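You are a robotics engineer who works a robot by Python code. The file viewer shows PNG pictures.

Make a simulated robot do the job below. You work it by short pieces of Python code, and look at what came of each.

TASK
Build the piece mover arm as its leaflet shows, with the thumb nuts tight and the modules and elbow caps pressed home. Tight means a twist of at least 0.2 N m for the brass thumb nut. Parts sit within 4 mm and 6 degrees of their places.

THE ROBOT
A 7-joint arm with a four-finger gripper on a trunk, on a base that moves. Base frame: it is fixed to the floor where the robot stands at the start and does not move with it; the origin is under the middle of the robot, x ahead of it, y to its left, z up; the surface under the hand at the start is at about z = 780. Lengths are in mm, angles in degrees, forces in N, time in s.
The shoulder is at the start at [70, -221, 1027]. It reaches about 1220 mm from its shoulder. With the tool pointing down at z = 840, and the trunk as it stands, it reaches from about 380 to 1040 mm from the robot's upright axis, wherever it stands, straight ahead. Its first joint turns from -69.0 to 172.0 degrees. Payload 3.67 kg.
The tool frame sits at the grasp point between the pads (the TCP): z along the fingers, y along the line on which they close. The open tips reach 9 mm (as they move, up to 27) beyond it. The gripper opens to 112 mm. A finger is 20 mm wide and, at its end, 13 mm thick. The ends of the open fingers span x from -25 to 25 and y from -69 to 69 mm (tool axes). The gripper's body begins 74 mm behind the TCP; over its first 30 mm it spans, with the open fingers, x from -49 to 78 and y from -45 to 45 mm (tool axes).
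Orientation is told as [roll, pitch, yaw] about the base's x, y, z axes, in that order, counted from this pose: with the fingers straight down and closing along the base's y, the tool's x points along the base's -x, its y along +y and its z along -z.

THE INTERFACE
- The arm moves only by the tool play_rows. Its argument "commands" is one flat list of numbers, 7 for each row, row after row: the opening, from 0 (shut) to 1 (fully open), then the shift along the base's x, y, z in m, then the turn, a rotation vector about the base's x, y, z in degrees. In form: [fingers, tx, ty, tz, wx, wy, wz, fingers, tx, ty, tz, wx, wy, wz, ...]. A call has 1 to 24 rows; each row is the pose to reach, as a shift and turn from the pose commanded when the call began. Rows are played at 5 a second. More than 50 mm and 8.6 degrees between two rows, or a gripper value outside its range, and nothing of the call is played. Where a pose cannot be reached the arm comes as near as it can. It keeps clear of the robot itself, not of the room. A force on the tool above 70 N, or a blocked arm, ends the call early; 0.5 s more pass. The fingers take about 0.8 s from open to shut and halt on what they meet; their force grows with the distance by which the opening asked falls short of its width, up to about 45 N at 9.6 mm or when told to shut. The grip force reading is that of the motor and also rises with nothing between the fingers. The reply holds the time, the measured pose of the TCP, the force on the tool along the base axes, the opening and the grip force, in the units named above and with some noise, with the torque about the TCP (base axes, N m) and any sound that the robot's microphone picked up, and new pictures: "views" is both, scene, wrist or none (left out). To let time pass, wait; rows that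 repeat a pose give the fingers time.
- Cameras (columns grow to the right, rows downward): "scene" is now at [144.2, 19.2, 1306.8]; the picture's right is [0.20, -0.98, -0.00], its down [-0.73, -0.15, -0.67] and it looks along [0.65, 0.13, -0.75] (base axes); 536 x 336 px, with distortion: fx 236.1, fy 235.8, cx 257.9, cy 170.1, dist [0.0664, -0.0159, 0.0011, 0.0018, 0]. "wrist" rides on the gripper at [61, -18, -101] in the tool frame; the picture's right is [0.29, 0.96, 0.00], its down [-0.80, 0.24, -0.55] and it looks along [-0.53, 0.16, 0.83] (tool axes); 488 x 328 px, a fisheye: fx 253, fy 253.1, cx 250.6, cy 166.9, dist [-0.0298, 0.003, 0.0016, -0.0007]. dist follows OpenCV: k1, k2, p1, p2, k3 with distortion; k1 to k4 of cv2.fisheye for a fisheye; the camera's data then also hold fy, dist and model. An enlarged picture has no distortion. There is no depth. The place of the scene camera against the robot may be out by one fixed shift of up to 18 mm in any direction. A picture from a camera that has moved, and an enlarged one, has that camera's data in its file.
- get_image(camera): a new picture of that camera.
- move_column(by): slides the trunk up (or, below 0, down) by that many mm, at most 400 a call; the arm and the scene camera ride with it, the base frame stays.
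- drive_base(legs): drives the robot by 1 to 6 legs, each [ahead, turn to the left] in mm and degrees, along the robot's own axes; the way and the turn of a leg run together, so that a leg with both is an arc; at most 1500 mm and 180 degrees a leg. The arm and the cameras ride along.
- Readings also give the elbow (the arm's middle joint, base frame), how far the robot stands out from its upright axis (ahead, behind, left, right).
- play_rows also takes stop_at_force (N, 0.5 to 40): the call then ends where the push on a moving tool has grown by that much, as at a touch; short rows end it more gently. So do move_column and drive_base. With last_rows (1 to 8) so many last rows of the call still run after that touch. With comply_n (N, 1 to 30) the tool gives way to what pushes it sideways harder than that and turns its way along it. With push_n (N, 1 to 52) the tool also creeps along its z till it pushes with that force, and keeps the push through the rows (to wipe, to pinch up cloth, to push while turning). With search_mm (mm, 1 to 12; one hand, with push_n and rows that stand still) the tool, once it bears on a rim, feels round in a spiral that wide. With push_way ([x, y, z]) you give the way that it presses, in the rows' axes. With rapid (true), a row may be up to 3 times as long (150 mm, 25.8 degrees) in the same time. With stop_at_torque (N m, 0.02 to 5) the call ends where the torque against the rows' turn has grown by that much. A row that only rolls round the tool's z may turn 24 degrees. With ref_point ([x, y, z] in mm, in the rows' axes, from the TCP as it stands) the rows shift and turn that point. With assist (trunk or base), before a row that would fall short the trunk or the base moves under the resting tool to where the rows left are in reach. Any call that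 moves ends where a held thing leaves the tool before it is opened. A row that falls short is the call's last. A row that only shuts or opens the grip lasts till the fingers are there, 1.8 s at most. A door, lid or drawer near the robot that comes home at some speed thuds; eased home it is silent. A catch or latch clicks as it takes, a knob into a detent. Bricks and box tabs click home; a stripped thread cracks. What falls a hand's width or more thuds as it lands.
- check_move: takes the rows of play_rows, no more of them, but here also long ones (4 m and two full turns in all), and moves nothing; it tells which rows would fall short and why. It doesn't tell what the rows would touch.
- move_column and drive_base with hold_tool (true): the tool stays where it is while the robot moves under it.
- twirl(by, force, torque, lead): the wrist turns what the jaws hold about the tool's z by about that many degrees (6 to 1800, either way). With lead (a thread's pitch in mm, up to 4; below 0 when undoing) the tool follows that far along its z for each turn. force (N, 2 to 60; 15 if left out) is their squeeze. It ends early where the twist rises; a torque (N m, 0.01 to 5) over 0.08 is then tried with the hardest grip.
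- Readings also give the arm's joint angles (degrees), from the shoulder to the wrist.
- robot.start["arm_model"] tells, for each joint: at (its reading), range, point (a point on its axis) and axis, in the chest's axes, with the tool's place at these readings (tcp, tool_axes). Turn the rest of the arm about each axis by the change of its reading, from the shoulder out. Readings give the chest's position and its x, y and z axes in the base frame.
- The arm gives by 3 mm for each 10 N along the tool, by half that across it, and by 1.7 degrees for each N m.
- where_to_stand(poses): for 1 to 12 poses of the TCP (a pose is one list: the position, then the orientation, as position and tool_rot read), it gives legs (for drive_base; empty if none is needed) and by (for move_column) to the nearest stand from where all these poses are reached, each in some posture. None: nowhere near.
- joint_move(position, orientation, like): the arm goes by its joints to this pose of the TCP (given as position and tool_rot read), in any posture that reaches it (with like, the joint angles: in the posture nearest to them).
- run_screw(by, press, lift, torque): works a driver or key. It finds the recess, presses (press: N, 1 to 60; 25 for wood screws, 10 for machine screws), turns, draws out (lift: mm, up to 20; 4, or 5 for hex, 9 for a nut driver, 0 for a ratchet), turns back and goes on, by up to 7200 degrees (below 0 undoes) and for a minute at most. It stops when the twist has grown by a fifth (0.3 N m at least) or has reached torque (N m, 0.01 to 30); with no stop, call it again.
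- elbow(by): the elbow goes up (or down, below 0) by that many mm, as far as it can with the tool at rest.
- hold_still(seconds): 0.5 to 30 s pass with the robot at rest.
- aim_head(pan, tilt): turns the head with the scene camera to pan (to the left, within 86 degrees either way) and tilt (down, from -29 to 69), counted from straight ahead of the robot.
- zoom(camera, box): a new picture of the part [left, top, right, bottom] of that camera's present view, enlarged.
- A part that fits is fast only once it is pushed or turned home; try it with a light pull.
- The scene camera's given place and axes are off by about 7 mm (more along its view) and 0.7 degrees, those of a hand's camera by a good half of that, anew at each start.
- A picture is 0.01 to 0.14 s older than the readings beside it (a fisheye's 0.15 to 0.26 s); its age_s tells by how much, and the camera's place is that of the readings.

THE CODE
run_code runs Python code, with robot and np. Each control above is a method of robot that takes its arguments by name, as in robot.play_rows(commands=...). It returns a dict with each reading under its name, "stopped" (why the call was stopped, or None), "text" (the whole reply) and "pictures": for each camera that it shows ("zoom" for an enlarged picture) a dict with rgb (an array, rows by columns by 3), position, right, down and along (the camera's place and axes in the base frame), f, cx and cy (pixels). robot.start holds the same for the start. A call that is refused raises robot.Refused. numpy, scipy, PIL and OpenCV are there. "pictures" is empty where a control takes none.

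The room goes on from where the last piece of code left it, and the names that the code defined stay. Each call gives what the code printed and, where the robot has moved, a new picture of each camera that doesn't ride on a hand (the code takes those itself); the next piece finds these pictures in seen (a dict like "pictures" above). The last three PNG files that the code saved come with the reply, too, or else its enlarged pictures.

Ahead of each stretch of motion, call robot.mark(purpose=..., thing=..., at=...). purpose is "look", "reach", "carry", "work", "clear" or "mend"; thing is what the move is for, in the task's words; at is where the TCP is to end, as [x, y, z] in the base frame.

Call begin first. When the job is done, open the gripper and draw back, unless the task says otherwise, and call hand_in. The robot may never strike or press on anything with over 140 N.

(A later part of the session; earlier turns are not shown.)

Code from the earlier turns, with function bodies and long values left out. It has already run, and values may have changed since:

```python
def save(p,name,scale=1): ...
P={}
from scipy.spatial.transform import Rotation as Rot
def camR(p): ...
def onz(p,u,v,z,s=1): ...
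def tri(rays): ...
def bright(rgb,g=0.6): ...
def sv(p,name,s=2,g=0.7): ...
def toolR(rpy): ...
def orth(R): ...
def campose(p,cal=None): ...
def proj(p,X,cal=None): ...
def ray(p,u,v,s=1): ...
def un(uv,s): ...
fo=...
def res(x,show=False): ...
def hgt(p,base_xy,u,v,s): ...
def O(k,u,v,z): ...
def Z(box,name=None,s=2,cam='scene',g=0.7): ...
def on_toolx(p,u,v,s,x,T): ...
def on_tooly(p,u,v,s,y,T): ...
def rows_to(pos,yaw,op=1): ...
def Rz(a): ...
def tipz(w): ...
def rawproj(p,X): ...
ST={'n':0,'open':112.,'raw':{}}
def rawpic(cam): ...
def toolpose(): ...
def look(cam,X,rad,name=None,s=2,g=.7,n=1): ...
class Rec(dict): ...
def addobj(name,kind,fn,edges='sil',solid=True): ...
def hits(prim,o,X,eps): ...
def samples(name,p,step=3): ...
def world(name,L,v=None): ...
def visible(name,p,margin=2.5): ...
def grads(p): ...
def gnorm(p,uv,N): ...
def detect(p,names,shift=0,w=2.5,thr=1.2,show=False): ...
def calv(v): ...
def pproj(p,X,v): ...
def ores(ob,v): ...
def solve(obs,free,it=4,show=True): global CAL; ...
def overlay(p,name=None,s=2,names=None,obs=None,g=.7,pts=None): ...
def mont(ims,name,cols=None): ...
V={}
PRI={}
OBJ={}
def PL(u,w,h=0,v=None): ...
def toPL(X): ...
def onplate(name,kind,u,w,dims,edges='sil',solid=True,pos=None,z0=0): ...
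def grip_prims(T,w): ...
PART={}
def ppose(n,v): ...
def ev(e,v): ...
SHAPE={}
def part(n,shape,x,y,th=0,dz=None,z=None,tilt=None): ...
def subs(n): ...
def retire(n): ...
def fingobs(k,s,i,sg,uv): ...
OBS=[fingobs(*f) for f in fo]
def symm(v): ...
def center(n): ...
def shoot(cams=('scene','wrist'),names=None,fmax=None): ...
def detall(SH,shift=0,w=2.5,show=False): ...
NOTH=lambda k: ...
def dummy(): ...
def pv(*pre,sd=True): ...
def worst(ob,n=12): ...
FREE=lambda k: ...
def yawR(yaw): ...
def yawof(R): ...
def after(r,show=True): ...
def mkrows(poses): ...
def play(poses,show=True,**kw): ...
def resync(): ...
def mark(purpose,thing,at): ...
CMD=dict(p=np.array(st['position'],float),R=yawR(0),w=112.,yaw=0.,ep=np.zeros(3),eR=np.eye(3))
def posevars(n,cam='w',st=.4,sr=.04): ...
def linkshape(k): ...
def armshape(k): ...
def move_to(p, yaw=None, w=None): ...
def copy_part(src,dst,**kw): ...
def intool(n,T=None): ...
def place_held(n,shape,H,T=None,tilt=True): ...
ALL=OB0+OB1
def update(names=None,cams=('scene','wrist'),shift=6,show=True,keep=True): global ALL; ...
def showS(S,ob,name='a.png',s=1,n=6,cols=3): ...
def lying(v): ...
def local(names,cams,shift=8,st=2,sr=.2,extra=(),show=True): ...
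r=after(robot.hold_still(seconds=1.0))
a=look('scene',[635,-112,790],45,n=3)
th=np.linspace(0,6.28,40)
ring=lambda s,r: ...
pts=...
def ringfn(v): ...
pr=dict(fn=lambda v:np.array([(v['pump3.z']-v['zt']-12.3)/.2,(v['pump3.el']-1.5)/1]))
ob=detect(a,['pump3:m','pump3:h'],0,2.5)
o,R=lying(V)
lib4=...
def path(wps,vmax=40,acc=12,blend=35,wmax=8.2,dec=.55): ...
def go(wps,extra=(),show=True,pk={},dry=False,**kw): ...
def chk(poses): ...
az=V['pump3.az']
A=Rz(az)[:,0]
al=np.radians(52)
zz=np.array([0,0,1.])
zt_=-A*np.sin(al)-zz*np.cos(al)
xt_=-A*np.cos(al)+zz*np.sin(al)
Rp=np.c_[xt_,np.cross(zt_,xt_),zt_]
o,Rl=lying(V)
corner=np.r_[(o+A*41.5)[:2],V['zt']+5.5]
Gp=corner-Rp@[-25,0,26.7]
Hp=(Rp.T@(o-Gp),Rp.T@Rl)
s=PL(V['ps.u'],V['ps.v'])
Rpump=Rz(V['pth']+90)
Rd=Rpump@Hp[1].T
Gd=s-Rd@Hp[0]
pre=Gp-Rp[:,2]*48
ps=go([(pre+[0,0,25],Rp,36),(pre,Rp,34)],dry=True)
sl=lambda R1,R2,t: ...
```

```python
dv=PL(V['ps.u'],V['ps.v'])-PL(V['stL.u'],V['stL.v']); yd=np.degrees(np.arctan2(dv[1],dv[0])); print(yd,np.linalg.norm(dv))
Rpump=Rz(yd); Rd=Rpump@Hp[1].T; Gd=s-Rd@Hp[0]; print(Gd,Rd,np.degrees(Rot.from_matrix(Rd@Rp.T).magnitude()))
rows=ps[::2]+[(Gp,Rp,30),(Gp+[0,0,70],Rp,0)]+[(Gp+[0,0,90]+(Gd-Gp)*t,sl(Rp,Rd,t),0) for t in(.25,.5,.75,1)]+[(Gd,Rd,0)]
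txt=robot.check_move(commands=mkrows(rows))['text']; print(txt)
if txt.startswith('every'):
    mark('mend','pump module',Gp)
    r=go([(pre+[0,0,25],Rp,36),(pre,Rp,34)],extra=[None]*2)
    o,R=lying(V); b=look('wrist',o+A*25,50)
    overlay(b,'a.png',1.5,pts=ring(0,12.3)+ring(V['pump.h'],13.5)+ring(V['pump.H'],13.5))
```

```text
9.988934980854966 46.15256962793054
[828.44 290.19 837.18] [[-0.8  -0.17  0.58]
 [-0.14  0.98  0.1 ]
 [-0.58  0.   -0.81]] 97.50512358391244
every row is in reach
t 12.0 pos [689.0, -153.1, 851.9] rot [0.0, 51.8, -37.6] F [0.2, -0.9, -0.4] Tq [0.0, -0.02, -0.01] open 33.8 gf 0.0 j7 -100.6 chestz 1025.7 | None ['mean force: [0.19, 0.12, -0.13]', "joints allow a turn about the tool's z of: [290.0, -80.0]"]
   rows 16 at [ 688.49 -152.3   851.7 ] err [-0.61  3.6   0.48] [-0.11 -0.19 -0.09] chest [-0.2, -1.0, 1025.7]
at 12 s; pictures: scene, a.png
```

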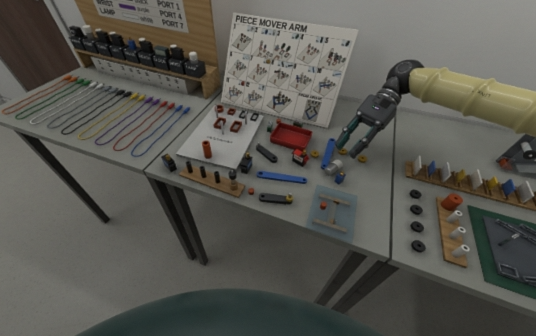

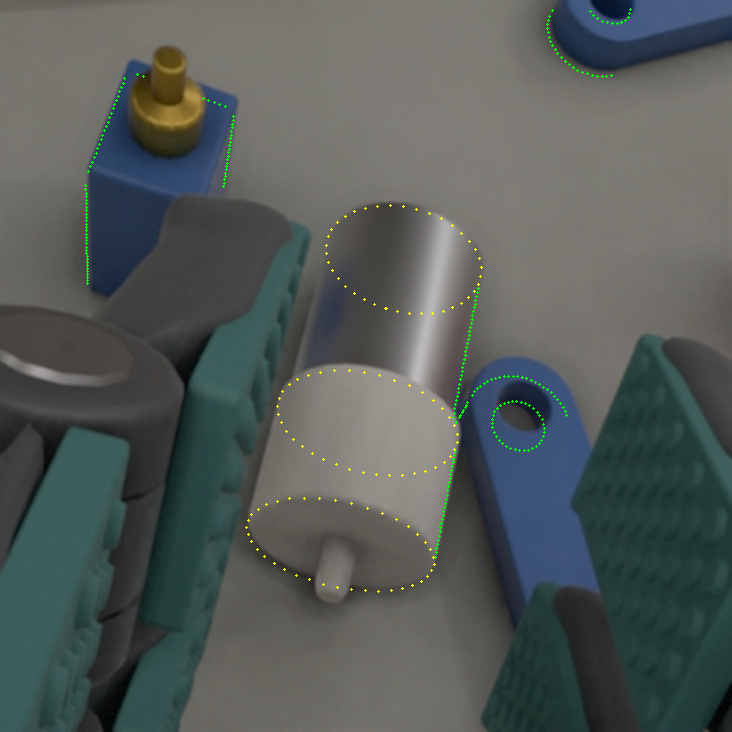

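```python
resync()
mark('mend','pump module',Gp)
r=go([(Gp-Rp[:,2]*22,Rp,33),(Gp,Rp,32.5)],extra=[0],pk=dict(vmax=20,acc=8))
o,R=lying(V); b=look('wrist',o+A*25,45)
i1=overlay(b,None,1.5,[],pts=ring(0,12.3)+ring(V['pump.h'],13.5)+ring(V['pump.H'],13.5))
a=look('scene',o+A*25,45); i2=overlay(a,None,1.5,[],pts=ring(0,12.3)+ring(V['pump.h'],13.5)+ring(V['pump.H'],13.5))
mont([i1,i2],'a.png')
```

```text
t 13.8 pos [659.1, -133.1, 819.7] rot [0.2, 51.9, -37.4] F [-0.6, -0.4, 0.5] Tq [0.0, 0.01, -0.01] open 27.1 gf 44.2 j7 -99.8 chestz 1025.7 | None ["joints allow a turn about the tool's z of: [290.0, -80.0]"]
   rows 7 at [ 660.16 -134.55  821.39] err [ 1.03 -1.74 -0.28] [-0.16 -0.12  0.03] chest [-0.1, -0.9, 1025.7]
at 14 s; pictures: scene, a.png
```

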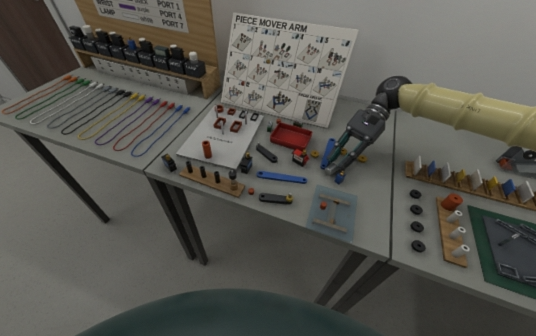

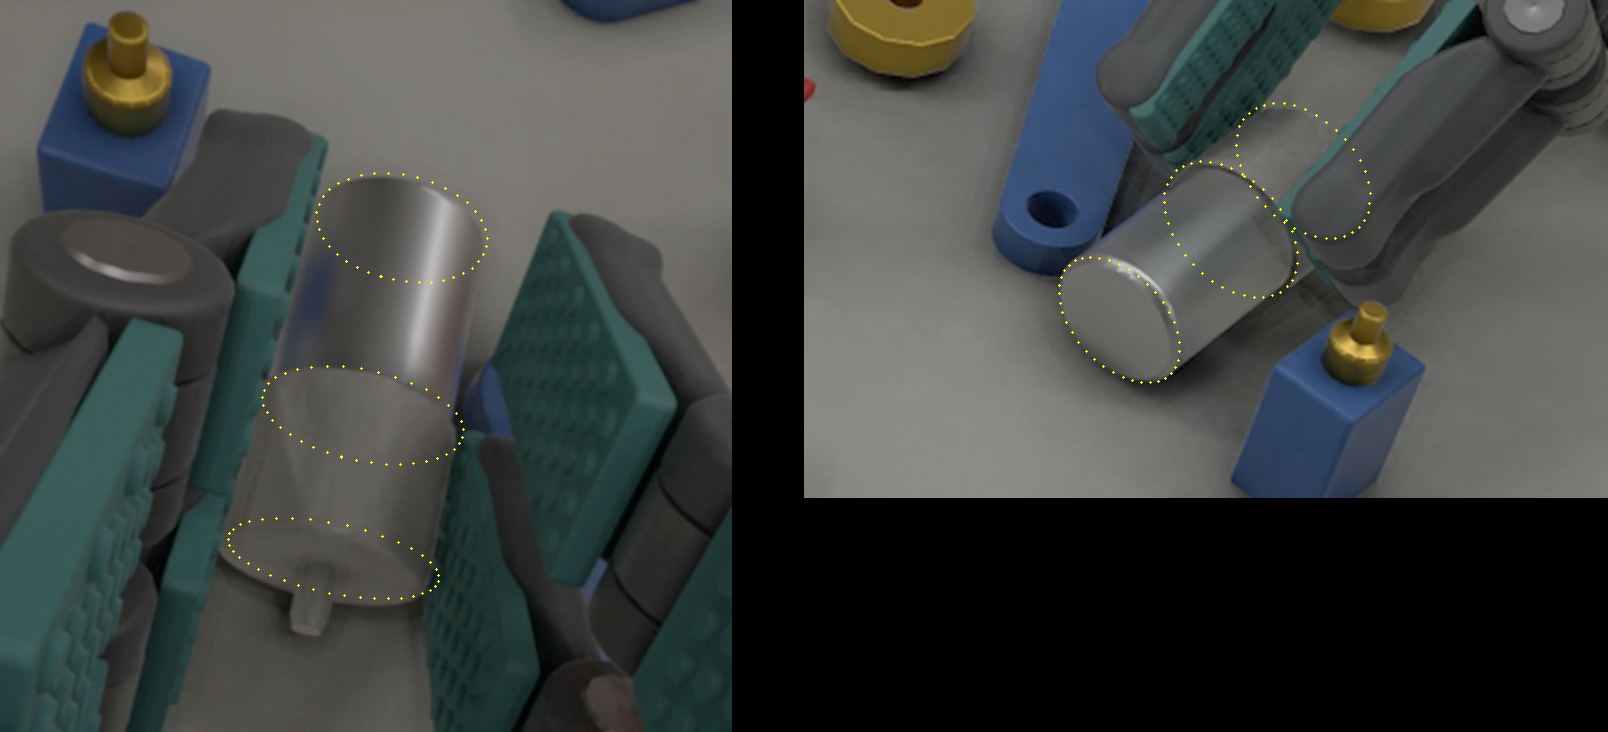

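```python
T=toolpose(); o,Rl=lying(V); Hp=(T[1].T@(o-T[0]),T[1].T@Rl); Hp[0][1]=0; print(Hp[0])
for k in('pump3:m','pump3:h'): OBJ[k]['live']=False
mark('mend','pump module',CMD['p']+[0,0,25])
r=go([(CMD['p']+[0,0,25],None,0)],extra=[None]*2,pk=dict(vmax=12,acc=6))
def showheld():
    global o,R
    T=toolpose(); o=T[0]+T[1]@Hp[0]; R=T[1]@Hp[1]; ims=[]
    for cam in('wrist','scene'):
        b=look(cam,o+R[:,2]*20,45)
        ims.append(overlay(b,None,1.5,None,pts=ring(0,12.3)+ring(V['pump.h'],13.5)+ring(V['pump.H'],13.5)))
    mont(ims,'a.png')
showheld()
```

```text
[ 7.5   0.   56.48]
t 15.3 pos [660.9, -133.8, 845.7] rot [0.1, 51.8, -37.4] F [0.3, 0.7, -1.0] Tq [-0.01, 0.01, 0.05] open 27.1 gf 44.1 j7 -98.5 chestz 1025.7 | None ['mean force: [0.01, -0.37, -0.23]', "joints allow a turn about the tool's z of: [290.0, -80.0]"]
   rows 7 at [ 659.61 -134.02  845.03] err [ 0.47 -1.22 -1.64] [-0.1  -0.14  0.03] chest [-0.1, -1.0, 1025.7]
at 15 s; pictures: scene, a.png
```

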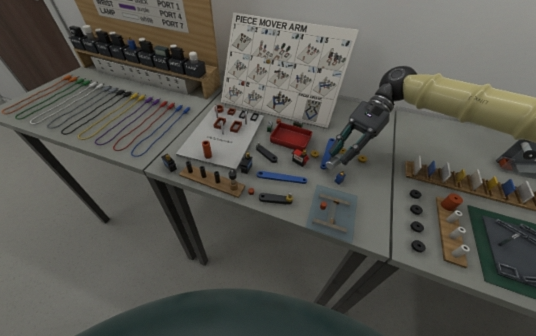

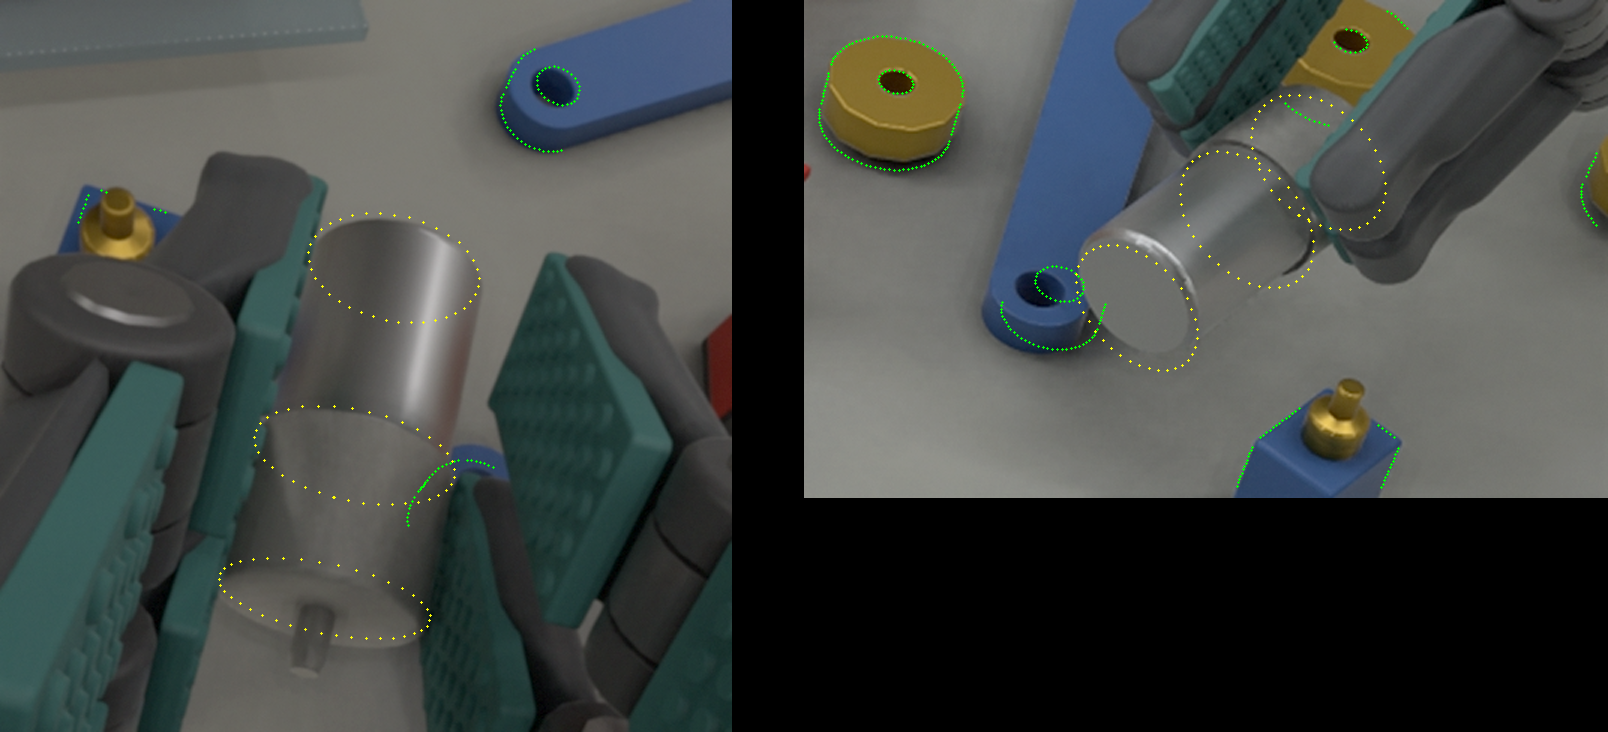

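```python
lib5=r'''
def rv2R(r):
    r=np.radians(r); t=np.sqrt(r@r)
    if t<1e-12: return np.eye(3)
    k=r/t; K=np.array([[0,-k[2],k[1]],[k[2],0,-k[0]],[-k[1],k[0],0]]); return np.eye(3)+np.sin(t)*K+(1-np.cos(t))*K@K
def vec(v,k,n=6): return np.array([v[k+str(i)] for i in range(n)])
def truepose(n=None,v=None):
    v=v or V
    if n is None: n=ST['n']
    if n not in TP: assert n==ST['n']; TP[n]=toolpose()
    o,R=TP[n]; k='wp%d_'%n
    if k+'0' in V: d=vec(v,k); return o+d[:3],rv2R(d[3:])@R
    return o,R
def campose(p,v=None):
    v=v or V; c=vec(v,p['cam'][0]+'c'); n=p.get('pose',0)
    if '_R' not in p: p['_R']=orth(camR(p))
    R=p['_R']; o=np.array(p['position'],float)+R@c[:3]; R=R@rv2R(c[3:]); k='%sp%d_'%(p['cam'][0],n)
    if k+'0' in V:
        d=vec(v,k); dR=rv2R(d[3:]); R=dR@R
        if p['cam']=='wrist': t=TP[n][0]; o=t+dR@(o-t)
        o=o+d[:3]
    return o,R
def pproj(p,X,v): return proj(p,X,v)
def rawpic(cam):
    if cam not in ST['raw']:
        p=robot.get_image(camera=cam)['pictures'][cam]; p['cam']=cam; p['pose']=ST['n']; ST['raw'][cam]=p
        if cam=='wrist': TP[ST['n']]=toolpose()
    return ST['raw'][cam]
def posevars(n,cam='w',st=None,sr=None):
    for i in range(6):
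        k='%sp%d_%d'%(cam,n,i); V.setdefault(k,0.); PRI[k]=(0,(st or 1.0) if i<3 else (sr or (.08 if cam=='w' else .04)))
def ppose(n,v):
    h=PART[n].get('held')
    if h:
        o,R=truepose(h[1],v); d=vec(v,h[0]+'_'); return o+R@d[:3],R@rv2R(d[3:])@HR[h[0]]
    R=Rz(v[n+'.th'])
    if n+'.rx' in V: R=rv2R(np.array([v[n+'.rx'],v[n+'.ry'],0]))@R
    z=v[n+'.z'] if n+'.z' in V else v['zt']+(v[PART[n]['dz']] if PART[n]['dz'] else 0)
    return np.array([v[n+'.x'],v[n+'.y'],z]),R
def grasp(H,o,R,sig=(1,.5,1,1,1,1)):
    HR[H]=R
    for i in range(6): V[H+'_%d'%i]=o[i] if i<3 else 0.; PRI[H+'_%d'%i]=(V[H+'_%d'%i],sig[i])
def inhand(H): d=vec(V,H+'_'); return d[:3],rv2R(d[3:])@HR[H]
def held(H,shape):
    for k in list(PART):
        if PART[k].get('held'): retire(k)
    n='%s@%d'%(H,ST['n']); truepose(); part(n,shape,0,0); PART[n]['held']=(H,ST['n'])
    for k in('.x','.y','.th'): V.pop(n+k)
    return n
def update(names,cams=('scene','wrist'),shift=8,show=True,keep=True,free=None,tol=1.0):
    global ALL
    n=ST['n']; truepose(); posevars(n,'w'); posevars(n,'s'); S=shoot(cams,names); fr=free or FREE
    here=lambda k:k.startswith('wp%d_'%n) or k.startswith('sp%d_'%n)
    ob=detall(S,shift,3.5); solve(ob,here,4,show=False)
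    for i in range(3):
        ob=detall(S,[3,0,0][i],[3.5,3,2][i]); ob=[o for o in ob if i<2 or np.abs(ores(o,V)*o['sig']).mean()<tol]; solve(OBS+ALL+ob,fr,3 if i<2 else 4,show=False)
    if keep: ALL=ALL+ob
    if show:
        print('mean|e| %.2f'%np.mean(np.concatenate([np.abs(ores(o,V)*o['sig']) for o in ob])),[(ks[0],q['cam'][0]) for q,ks in S]); pv('wp%d_'%n,'sp%d_'%n); worst(ob,5); print('true',truepose()[0],'cmd',CMD['p'])
    return S,ob
def resync():
    o,R=truepose(); CMD.update(p=o,R=R)
'''
TP={};HR={}
for o_ in ALL:
    if 'T' in o_['p']: TP[o_['p']['pose']]=o_['p']['T']
exec(lib5); open('lib5.py','w').write(lib5)
for k in list(V):
    if k[:2] in('wp','sp') and '_' in k and k[2].isdigit() and '.' not in k: V.pop(k); PRI.pop(k,None)
for n in(0,1,2): posevars(n,'w')
posevars(0,'s',.7,.02)
# finger-tip points belong to the true pose of stop 0
def fingobs(k,s,i,sg,uv):
    def fn(v):
        o,R=truepose(0,v); X=o+R@np.array([[v['f.a'],v['f.b'],-v['f.b'],-v['f.a']][i],sg*v['f.hy'],v['f.tz']])
        return (proj(P[k],X,v)-un(uv,s))/1.5
    return dict(fn=fn)
OBS=[fingobs(*f) for f in fo]+[dict(fn=symm)]
OBS.append(dict(fn=lambda v:((ppose('pump1',v)[0]-truepose(2,v)[0])@truepose(2,v)[1])[:2]/.15))
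NOTH=lambda k: not(k.endswith('.th') and PART.get(k[:-3],{}).get('shape') in('pump','nut','cap','sp','stem'))
ALL=[o_ for o_ in ALL if not o_['name'].startswith('l20:e2') ]
ST['raw']={}
solve(OBS+ALL,FREE,5); pv('wc','sc','z','wp','sp0','px','py','pth','pL','pW')
V['k2.L']=125; c1=ppose('l20',V)[0]+Rz(V['l20.th'])[:,0]*61; c2=np.array([649.9,-95.7,0]); V['k2.L']=np.linalg.norm((c1-c2)[:2]); V['l20.x'],V['l20.y']=(c1+c2)[:2]/2; V['l20.th']=np.degrees(np.arctan2(*(c1-c2)[1::-1])); print(V['k2.L'])
grasp('Hpump',*Hp,sig=(1.5,.3,1.5,.5,2,.5)); SHAPE['pump'][0]=('m','cyl',(0,0,0),('pump.D','pump.h'),'side')
n=held('Hpump','pump'); OBJ[n+':h']['edges']='side'
S,ob=update([n,'valve0','n10','n30','l10','aP0','aY0','c20','sB0','post','ssR'],keep=False); pv('Hpump'); showS(S,ob,n=1)
```

```text
fit: mean |e| 0.26 px over 4830
wc0=-0.02(0.18)  wc1=0.98(0.28)  wc2=4.46(0.51)  wc3=-0.04(0.07)  wc4=-0.03(0.07)  wc5=-0.32(0.07)  sc0=5.85(1.15)  sc1=9.28(1.02)  sc2=-2.58(1.73)  sc3=0.26(0.04)  sc4=0.88(0.07)  sc5=-0.23(0.07)  zt=779.22(0.83)  zp=788.11(0.83)  px=732.79(0.83)  py=240.49(0.82)  pth=-6.59(0.09)  pL=279.39(0.76)  pW=199.24(0.52)  wp0_0=0.41(0.73)  wp0_1=0.30(0.84)  wp0_2=-0.79(0.67)  wp0_3=-0.04(0.05)  wp0_4=-0.07(0.06)  wp0_5=0.03(0.05)  wp1_0=-0.54(0.60)  wp1_1=0.03(0.65)  wp1_2=0.94(0.59)  wp1_3=0.02(0.06)  wp1_4=-0.13(0.05)  wp1_5=-0.04(0.05)  wp2_0=0.23(0.61)  wp2_1=-0.21(0.65)  wp2_2=-0.04(0.62)  wp2_3=0.06(0.06)  wp2_4=0.09(0.05)  wp2_5=0.04(0.05)  sp0_0=-0.04(0.70)  sp0_1=-0.04(0.70)  sp0_2=-0.03(0.70)  sp0_3=-0.00(0.02)  sp0_4=-0.00(0.02)  sp0_5=-0.00(0.02)
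124.5842987610168
mean|e| 0.22 [('Hpump@7:m', 's'), ('valve0:b', 's'), ('n10:b', 's'), ('n30:b', 's'), ('l10:e1', 's'), ('aP0:e1', 's'), ('aY0:e1', 's'), ('c20:b', 's'), ('sB0:b', 's'), ('post', 's'), ('ssR', 's'), ('Hpump@7:m', 'w'), ('valve0:b', 'w'), ('l10:e1', 'w'), ('aP0:e1', 'w'), ('aY0:e1', 'w'), ('c20:b', 'w'), ('sB0:b', 'w'), ('post', 'w'), ('ssR', 'w')]
wp7_0=1.09(0.57)  wp7_1=0.18(0.60)  wp7_2=0.43(0.53)  wp7_3=0.00(0.05)  wp7_4=-0.04(0.05)  wp7_5=0.09(0.05)  sp7_0=-0.01(0.59)  sp7_1=0.14(0.59)  sp7_2=-0.03(0.60)  sp7_3=-0.03(0.02)  sp7_4=0.00(0.03)  sp7_5=0.00(0.02)
[('0.75', 'n10:b', 'scene', 7, 54), ('0.55', 'n30:b', 'scene', 7, 57), ('0.51', 'post', 'wrist', 7, 27), ('0.50', 'aP0:p', 'wrist', 7, 9), ('0.46', 'posth', 'wrist', 7, 7)]
true [ 660.7  -133.85  845.45] cmd [ 659.14 -132.8   846.67]
Hpump_0=8.52(1.04)  Hpump_1=0.45(0.14)  Hpump_2=55.49(1.23)  Hpump_3=-0.61(0.38)  Hpump_4=1.57(1.00)  Hpump_5=0.46(0.44)
at 15 s; pictures: a.png
```

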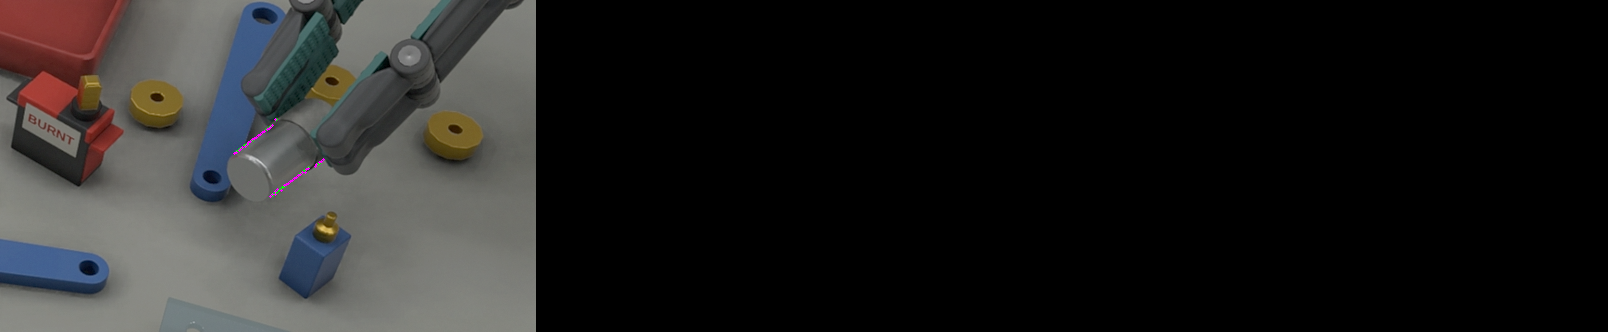

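```python
resync()
Ho,Hr=inhand('Hpump'); s=PL(V['ps.u'],V['ps.v']); Rd=Rz(yd)@Hr.T; Gd=s-Rd@Ho; hov=Gd+[0,0,23]; print(Gd)
mark('carry','pump module',Gd)
p0=CMD['p'].copy()
r=go([(p0+[5,15,70],sl(CMD['R'],Rd,.1),0),(np.r_[Gd[:2]-[4,12],920],sl(CMD['R'],Rd,.97),0),(hov,Rd,0)],extra=[None]*2,pk=dict(blend=45,acc=11))
if not r['stopped']:
    n=held('Hpump','pump'); OBJ[n+':h']['edges']='side'; OBJ[n+':m']['edges']='sil notop'
    S,ob=update([n,'ps','vs','ds1','ds2','ssL','ssR','stL','stR','stF','post','d10','c10','sB0']); pv('Hpump','ps')
    o,R=ppose(n,V); print('bottom rel. socket',toPL(o)-[V['ps.u'],V['ps.v'],0],'axis',R[:,2])
    a=look('scene',s+[0,0,25],45);b=look('wrist',s+[0,0,25],50)
    mont([overlay(b,None,1.5),overlay(a,None,1.5)],'a.png')
```

```text
[829.77 289.82 837.17]
t 19.6 pos [828.9, 290.3, 859.8] rot [-0.8, -37.0, 10.6] F [0.0, -0.3, -2.3] Tq [-0.01, 0.01, -0.02] open 27.1 gf 45.2 j7 -96.4 chestz 1025.7 | None ['mean force: [-0.04, -0.24, -0.33]', "joints allow a turn about the tool's z of: [320.0, -80.0]"]
   rows 21 at [828.92 289.3  859.1 ] err [-0.85 -0.52 -1.07] [ 0.05  0.54 -0.09] chest [-0.1, -0.4, 1025.7]
mean|e| 0.24 [('Hpump@8:m', 's'), ('ps', 's'), ('vs', 's'), ('ds1', 's'), ('ds2', 's'), ('ssL', 's'), ('ssR', 's'), ('stL', 's'), ('stR', 's'), ('stF', 's'), ('post', 's'), ('d10:b', 's'), ('c10:b', 's'), ('sB0:b', 's'), ('Hpump@8:m', 'w'), ('ps', 'w'), ('vs', 'w'), ('ds1', 'w'), ('ds2', 'w'), ('stL', 'w')]
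wp8_0=-0.02(0.71)  wp8_1=0.98(0.68)  wp8_2=1.03(0.53)  wp8_3=-0.13(0.05)  wp8_4=-0.03(0.07)  wp8_5=0.03(0.05)  sp8_0=-0.27(0.59)  sp8_1=0.17(0.61)  sp8_2=-0.26(0.62)  sp8_3=-0.02(0.03)  sp8_4=-0.03(0.03)  sp8_5=-0.01(0.02)
[('1.00', 'Hpump@8:m', 'scene', 8, 8), ('0.71', 'stL', 'wrist', 8, 101), ('0.52', 'd10:b', 'scene', 8, 40), ('0.42', 'stL', 'scene', 8, 42), ('0.38', 'sB0:b', 'scene', 8, 108)]
true [828.9  290.29 860.13] cmd [829.77 289.82 860.17]
ps.D=32.70(0.09)  ps.H=13.68(0.10)  ps.u=116.33(0.26)  ps.v=67.96(0.15)  Hpump_0=7.65(0.22)  Hpump_1=0.52(0.14)  Hpump_2=55.73(0.84)  Hpump_3=-0.28(0.38)  Hpump_4=0.65(1.20)  Hpump_5=0.20(0.44)
bottom rel. socket [ 0.32  0.6  23.18] axis [-0.01  0.01  1.  ]
at 20 s; pictures: scene, a.png
```

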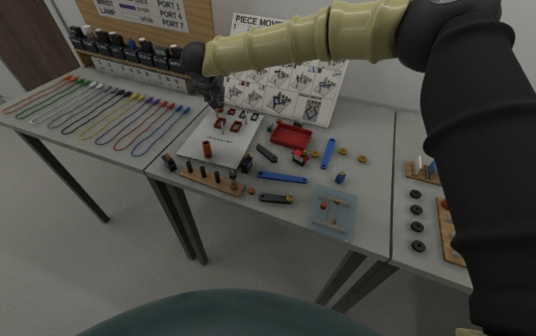

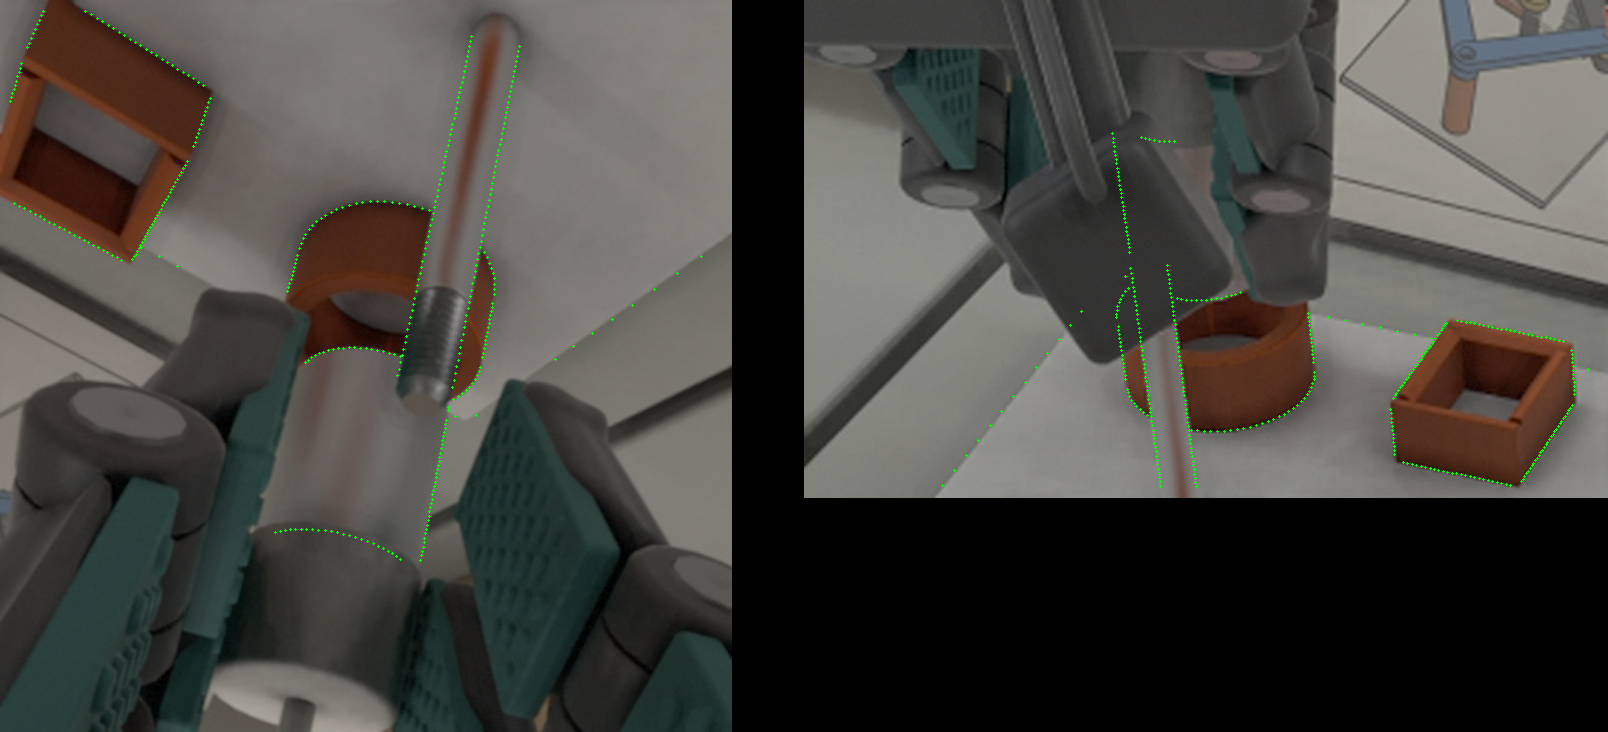

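```python
resync()
o,R=ppose(n,V); d=s-o; p0=CMD['p'].copy(); Rc=CMD['R']
mark('carry','pump module',p0+d)
rows=[(p0+np.r_[d[:2]*min(1,(i+1)/2),-z],Rc,0) for i,z in enumerate([3,7,11,15,19,22,25,28])]
r=play(rows,stop_at_force=12)
def check_held(H,shape,names,rel,cams=('scene','wrist'),edges={},keep=False,rad=45,pic=True):
    n=held(H,shape)
    for k,e in edges.items(): OBJ[n+':'+k]['edges']=e
    S,ob=update([n]+names,cams,keep=keep,show=False,free=None if keep else (lambda k:k.startswith(H+'_') or k.startswith('wp%d_'%ST['n']) or k.startswith('sp%d_'%ST['n'])))
    o,R=ppose(n,V); print('e %.2f'%np.mean(np.concatenate([np.abs(ores(x,V)*x['sig']) for x in ob])),'true',truepose()[0],'part-target (plate axes)',Rz(V['pth']).T@(o-rel),'axis',R[:,2],'yaw %.2f'%(np.degrees(np.arctan2(R[1,0],R[0,0]))-V['pth'])); pv(H+'_')
    if pic:
        ims=[look(c,o+R[:,2]*12,rad) for c in('wrist','scene')]; mont([overlay(q,None,1.3) for q in ims if q is not None],'a.png')
    return n
n=check_held('Hpump','pump',['ps','vs','ds1','ds2','ssL','ssR'],s,edges={'h':'side','m':'side'})
```

```text
t 21.4 pos [828.7, 289.6, 838.7] rot [-0.9, -37.8, 10.5] F [0.2, -0.3, 8.4] Tq [0.0, -0.13, 0.0] open 27.1 gf 45.3 j7 -94.4 chestz 1027.8 | None ["joints allow a turn about the tool's z of: [320.0, -80.0]"]
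e 0.17 true [828.8  289.21 837.17] part-target (plate axes) [ 0.09 -0.34  0.48] axis [-0.02  0.    1.  ] yaw 16.57
Hpump_0=7.65(0.16)  Hpump_1=0.52(0.12)  Hpump_2=55.72(0.74)  Hpump_3=-0.28(0.38)  Hpump_4=0.65(1.18)  Hpump_5=0.20(0.44)
at 21 s; pictures: scene, a.png
```

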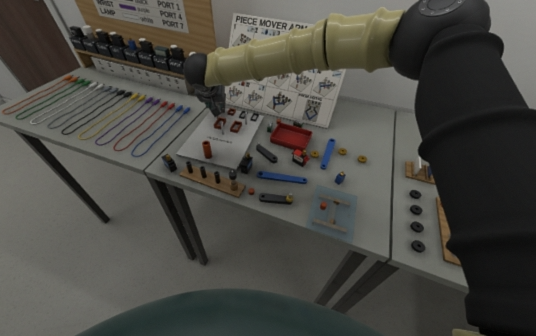

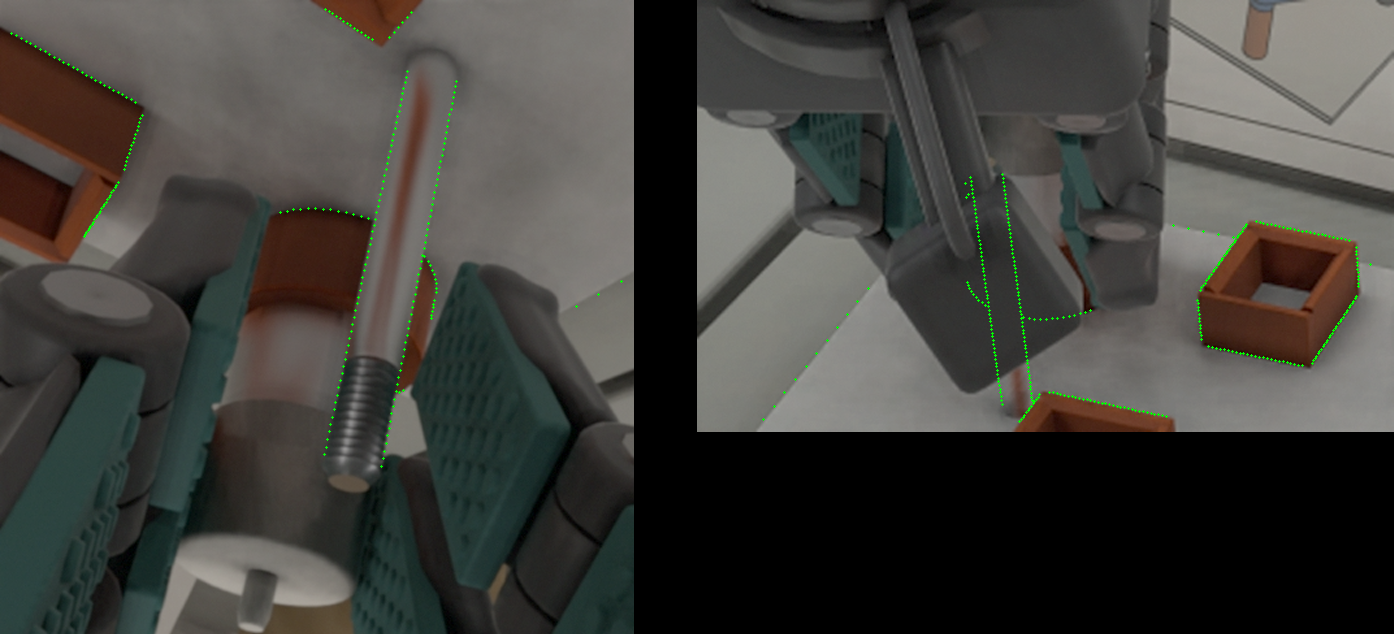

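```python
mark('work','pump module',truepose()[0])
r=robot.play_rows(commands=[0,0,0,0,0,0,0]*5,push_n=24,push_way=[0,0,-1]); after(r)
n=check_held('Hpump','pump',['ps','vs','ds1','ds2','ssL','ssR'],s,edges={'h':'sil top','m':'side'})
```

```text
t 22.6 pos [829.1, 290.2, 836.5] rot [-0.9, -39.0, 10.5] F [1.3, -0.2, 21.5] Tq [0.03, -0.52, 0.01] open 27.1 gf 45.0 j7 -93.3 chestz 1026.3 | None ['mean force: [1.67, 0.51, 19.34]', "joints allow a turn about the tool's z of: [320.0, -80.0]"]
e 0.22 true [828.92 289.41 836.28] part-target (plate axes) [ 0.5  -0.    0.37] axis [-0.03 -0.01  1.  ] yaw 16.49
Hpump_0=7.91(0.06)  Hpump_1=0.51(0.04)  Hpump_2=55.17(0.17)  Hpump_3=-0.61(0.31)  Hpump_4=1.30(0.16)  Hpump_5=0.46(0.41)
at 23 s; pictures: scene, a.png
```

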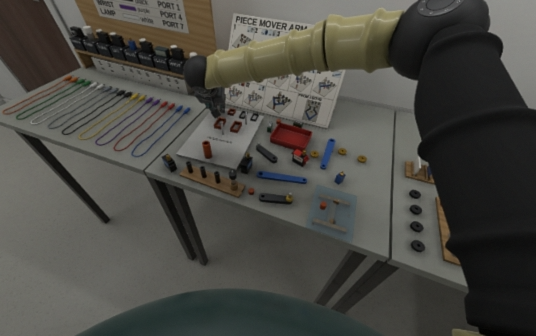

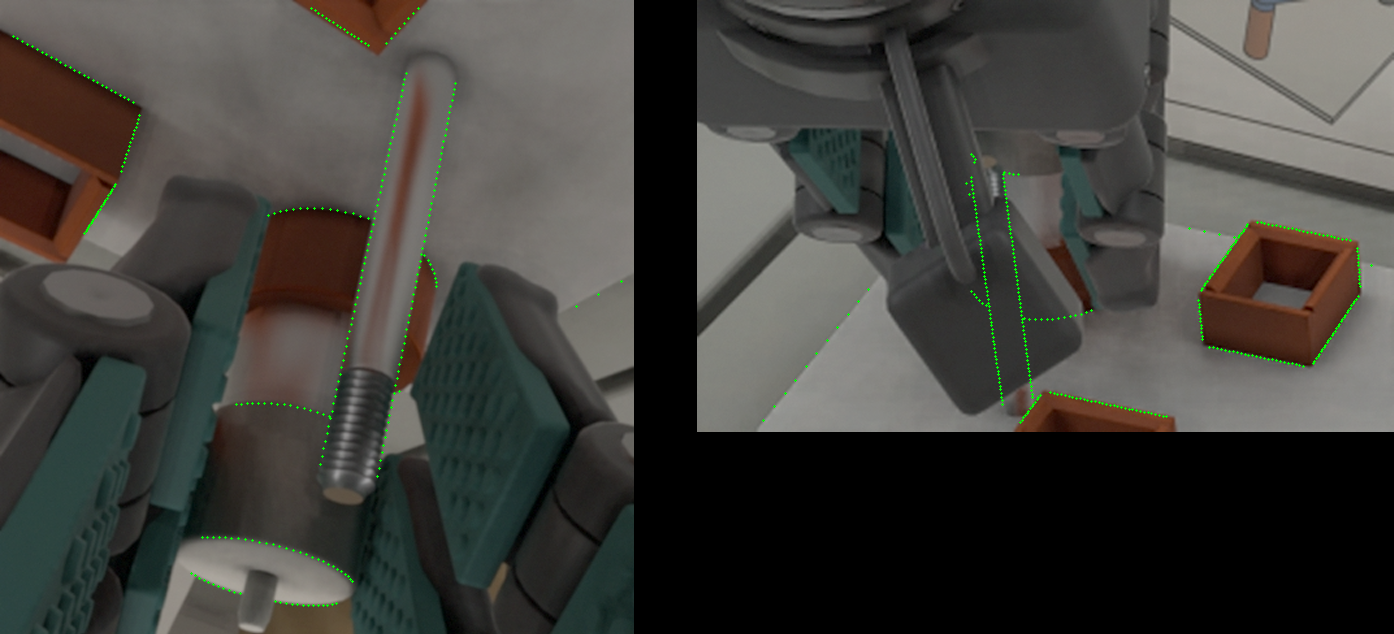

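```python
ALL=ALL
o,R=truepose(); CMD.update(p=o-[0,0,12.],R=Rc,w=0.)
mark('clear','pump module',o+[0,0,70])
p0=CMD['p'].copy()
r=play([(p0+[0,0,4],Rc,0),(p0+[0,0,8],Rc,0)])
if r['contact_force'][2]>2.5:
    p0=CMD['p'].copy(); r=play([(p0+[0,0,3],Rc,38)])
    part('pumpF','pump',*s[:2],z=V['zp']); retire(n); PRI['pumpF.z']=(V['zp'],1)
    tgt=np.r_[V['valve0.x'],V['valve0.y'],866]
    mark('reach','valve module',tgt)
    p0=CMD['p'].copy(); Rv=yawR(V['valve0.th'])
    r=go([(p0+[-5,0,85],Rc,38),(tgt+[12,20,60],sl(Rc,Rv,.97),27),(tgt,Rv,26)],extra=[None],pk=dict(blend=42))
    S,ob=update(['valve0','n10','n20','n30','l20','l10','pumpF','ps','vs','ssL','post']); pv('valve','pumpF','ps'); print(toPL(ppose('pumpF',V)[0]))
    a=look('scene',s+[0,0,25],45);b=look('wrist',ppose('valve0',V)[0]+[0,0,25],50)
    mont([overlay(b,None,1.3),overlay(a,None,1.3)],'a.png')
```

```text
t 23.2 pos [829.5, 290.3, 836.8] rot [-1.0, -38.2, 10.6] F [1.5, 0.6, 8.6] Tq [0.02, -0.18, 0.01] open 27.1 gf 44.9 j7 -94.0 chestz 1024.3 | None ["joints allow a turn about the tool's z of: [320.0, -80.0]"]
t 24.0 pos [830.2, 289.4, 836.8] rot [-1.0, -37.2, 10.6] F [-1.0, -0.9, -0.2] Tq [-0.01, 0.0, 0.01] open 37.3 gf 0.0 j7 -95.3 chestz 1025.8 | None ["joints allow a turn about the tool's z of: [320.0, -80.0]"]
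t 28.7 pos [603.5, -136.6, 868.4] rot [0.0, -0.6, -39.5] F [0.2, 0.9, 0.2] Tq [0.0, 0.0, 0.04] open 26.4 gf 0.1 j7 -68.3 chestz 1026.2 | None ["joints allow a turn about the tool's z of: [280.0, -100.0]"]
   rows 21 at [ 603.3  -136.27  867.99] err [-0.14  0.99  1.99] [-0.37 -0.36  0.3 ] chest [0.2, -1.6, 1026.2]
mean|e| 0.29 [('valve0:b', 's'), ('n10:b', 's'), ('n30:b', 's'), ('l20:e1', 's'), ('l10:e1', 's'), ('pumpF:m', 's'), ('ps', 's'), ('vs', 's'), ('ssL', 's'), ('post', 's'), ('valve0:b', 'w'), ('n10:b', 'w'), ('n30:b', 'w'), ('l10:e1', 'w')]
wp13_0=0.85(0.50)  wp13_1=0.32(0.55)  wp13_2=0.00(0.46)  wp13_3=0.02(0.05)  wp13_4=-0.11(0.06)  wp13_5=0.10(0.04)  sp13_0=-0.03(0.51)  sp13_1=0.10(0.53)  sp13_2=0.12(0.53)  sp13_3=-0.02(0.02)  sp13_4=-0.00(0.02)  sp13_5=-0.01(0.02)
[('0.73', 'n10:b', 'wrist', 13, 46), ('0.62', 'n30:b', 'wrist', 13, 80), ('0.61', 'l20:h2', 'scene', 13, 5), ('0.58', 'n10:b', 'scene', 13, 51), ('0.57', 'n30:b', 'scene', 13, 17)]
true [ 604.16 -135.96  867.99] cmd [ 603.44 -137.26  866.  ]
ps.D=32.70(0.08)  ps.H=13.72(0.10)  ps.u=116.40(0.24)  ps.v=68.00(0.14)  valve.L=19.06(0.08)  valve.W=15.41(0.06)  valve.H=29.86(0.17)  valve0.x=603.00(0.50)  valve0.y=-137.27(0.56)  valve0.th=-39.66(0.20)  pumpF.x=856.42(1.66)  pumpF.y=293.88(0.88)  pumpF.z=787.93(0.91)
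[117.12  67.79   0.15]
at 29 s; pictures: scene, a.png
```

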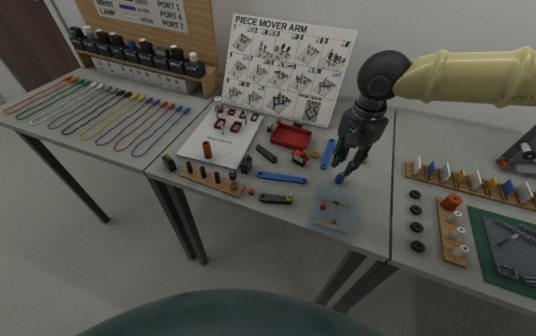

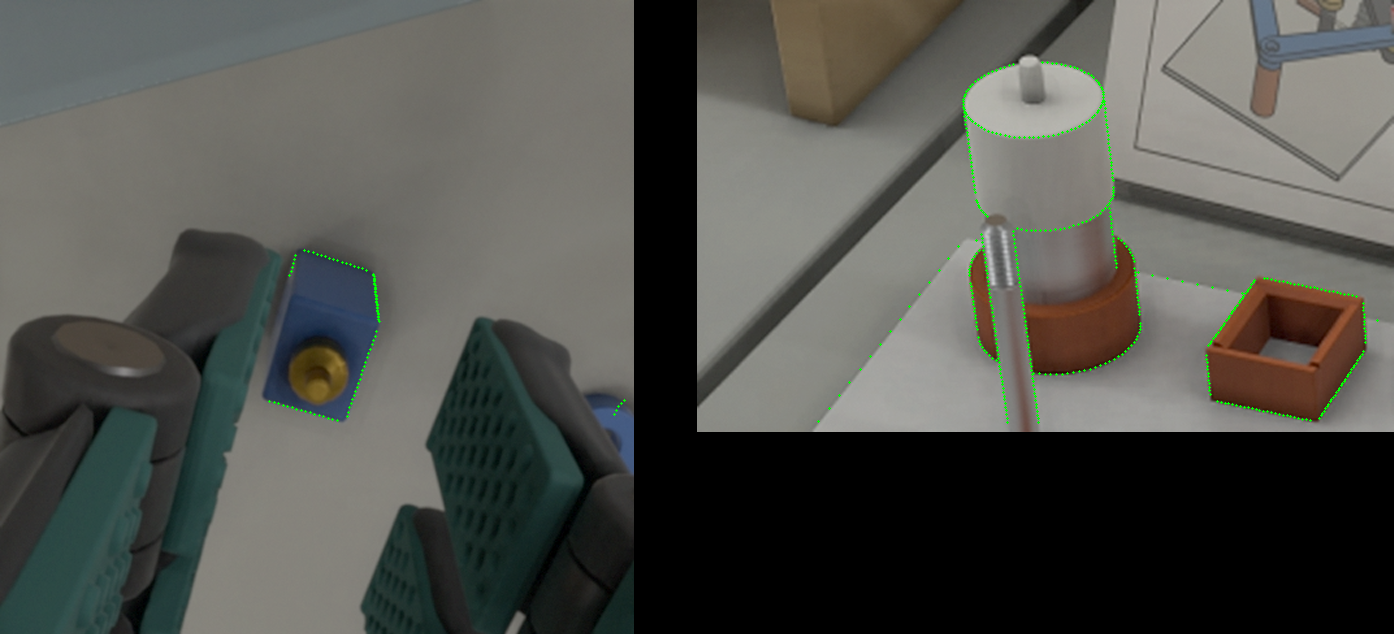

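```python
def pick(partn,thing,yaw,tip_h,w_open,w_part,off=(0,0),H=None,sig=(1,.3,.7,.5,1,.5),grip=0,pk=dict(vmax=24,acc=10)):
    resync(); o,R=ppose(partn,V); G=o+R@np.r_[off,0]+[0,0,tip_h+tipz(w_part)]
    mark('reach',thing,G); h=CMD['p'][2]-G[2]
    r=go([(G+[0,0,h*.55],yaw,w_open),(G,yaw,w_open)],extra=[grip],pk=pk)
    Rg=yawR(yaw); Ho=Rg.T@(o-G); grasp(H,Ho,Rg.T@R,sig); retire(partn); return r
def carry(H,shape,thing,target,Rt,hover,zclear,names,cams=('scene','wrist'),edges={},lift=None,via=(),keep=True,pk=dict(blend=42,acc=11),settle=2,rad=45):
    Ho,Hr=inhand(H); Rd=Rt@Hr.T; Gd=target-Rd@Ho; p0=CMD['p'].copy(); R0_=CMD['R']
    mark('carry',thing,Gd)
    wps=[(np.r_[p0[:2],lift or zclear],sl(R0_,Rd,.04),0)]+list(via)+[(np.r_[Gd[:2],zclear],sl(R0_,Rd,.99),0),(Gd+[0,0,hover],Rd,0)]
    r=go(wps,extra=[None]*settle,pk=pk)
    if r['stopped']: return None
    return check_held(H,shape,names,target,cams,edges,keep,rad)
r=pick('valve0','valve module',V['valve0.th'],15.5,25,15.4,H='Hvalve')
if abs(r['opening']-15)<2:
    s=PL(V['vs.u'],V['vs.v'])
    n=carry('Hvalve','valve','valve module',s,Rz(V['pth']),20,905,['ps','pumpF','vs','ds1','ds2','ssL','ssR','stL','stR','stF','post','d10','c10'])
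```

```text
t 30.5 pos [602.0, -139.1, 820.6] rot [0.2, 0.5, -39.7] F [-0.7, -0.2, 0.4] Tq [0.01, -0.01, 0.0] open 15.8 gf 44.8 j7 -67.7 chestz 1025.1 | None ["joints allow a turn about the tool's z of: [240.0, -100.0]"]
   rows 6 at [ 602.18 -139.19  820.06] err [-0.83 -1.92 -0.56] [ 0.38  0.33 -0.21] chest [0.4, -0.6, 1025.1]
t 35.3 pos [849.9, 245.2, 849.2] rot [-0.1, 0.4, -6.9] F [0.5, 0.5, -1.0] Tq [0.0, -0.02, -0.02] open 15.8 gf 45.3 j7 -113.5 chestz 1025.6 | None ['mean force: [-0.3, -0.14, -0.33]', "joints allow a turn about the tool's z of: [300.0, -60.0]"]
   rows 23 at [850.46 245.38 848.62] err [ 0.41  0.78 -0.9 ] [-0.13  0.29 -0.52] chest [0.6, -0.3, 1025.6]
e 0.29 true [849.88 244.87 848.72] part-target (plate axes) [-1.16  0.02 19.87] axis [-0.  0.  1.] yaw 0.23
Hvalve_0=0.79(0.15)  Hvalve_1=-0.13(0.11)  Hvalve_2=41.08(0.39)  Hvalve_3=0.06(0.16)  Hvalve_4=-0.42(0.30)  Hvalve_5=-0.67(0.29)
at 35 s; pictures: scene, a.png
```

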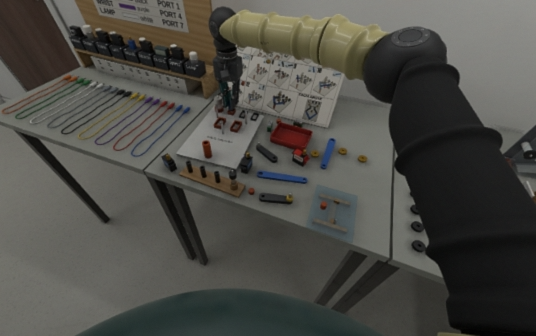

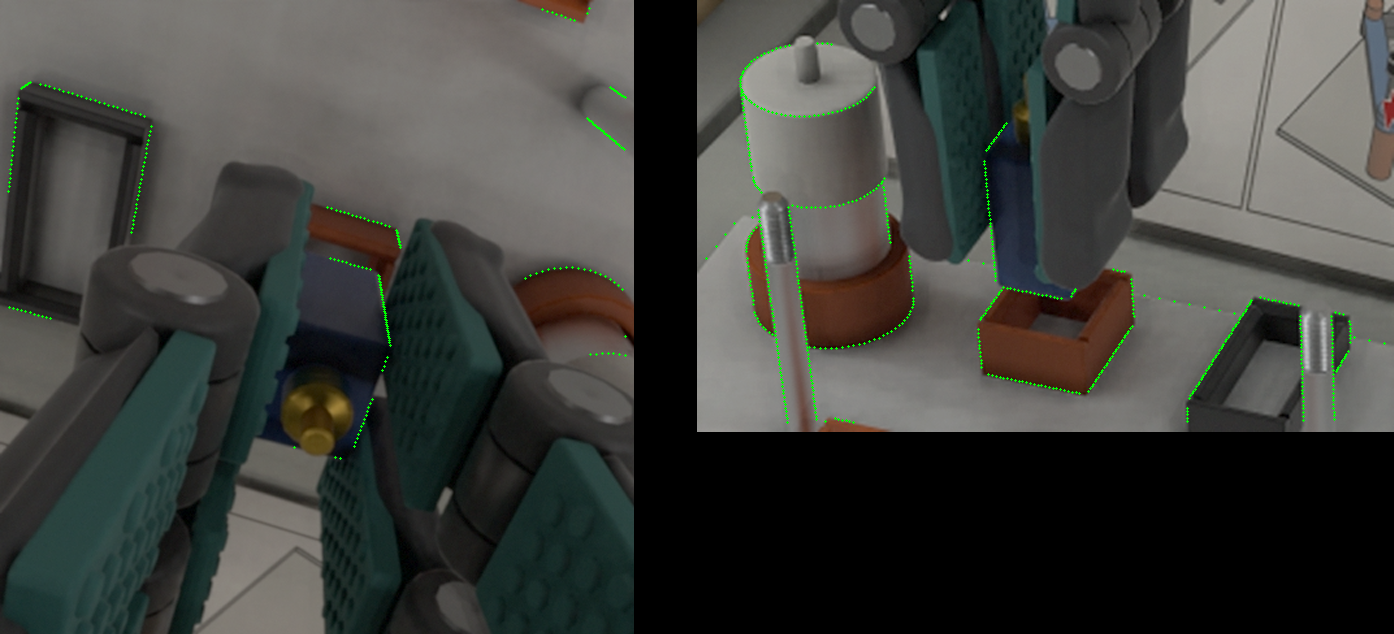

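```python
def insert(H,thing,target,Rt,over,stop,step=4,purpose='carry',rot=True,**kw):
    resync(); Ho,Hr=inhand(H); Rd=Rt@Hr.T if rot else CMD['R']; Gd=target-Rd@Ho; p0=CMD['p'].copy(); R0_=CMD['R']; D=p0[2]-Gd[2]+over
    mark(purpose,thing,Gd); zs=list(np.arange(1.5,D,step)[:1])+list(np.arange(4,D-1,step))+[D]
    rows=[(np.r_[p0[:2]+(Gd-p0)[:2]*min(1,(i+1)/2),p0[2]-z],sl(R0_,Rd,min(1,(i+1)/2)),0) for i,z in enumerate(zs)]
    ST['home']=Gd
    return play(rows,stop_at_force=stop,**kw)
r=insert('Hvalve','valve module',s,Rz(V['pth']),6,22)
n=check_held('Hvalve','valve',['ps','vs','ds1','ds2','ssL','ssR'],s)
```

```text
t 37.2 pos [850.4, 244.8, 829.2] rot [0.5, 0.3, -6.9] F [0.8, 3.3, 13.4] Tq [0.08, 0.0, 0.07] open 15.8 gf 44.5 j7 -113.6 chestz 1026.3 | None ["joints allow a turn about the tool's z of: [300.0, -60.0]"]
e 0.23 true [851.75 244.19 828.46] part-target (plate axes) [ 0.65  0.09 -0.4 ] axis [ 0.   -0.01  1.  ] yaw 0.29
Hvalve_0=0.81(0.08)  Hvalve_1=-0.13(0.07)  Hvalve_2=41.08(0.18)  Hvalve_3=0.05(0.14)  Hvalve_4=-0.29(0.18)  Hvalve_5=-0.65(0.22)
at 37 s; pictures: scene, a.png
```

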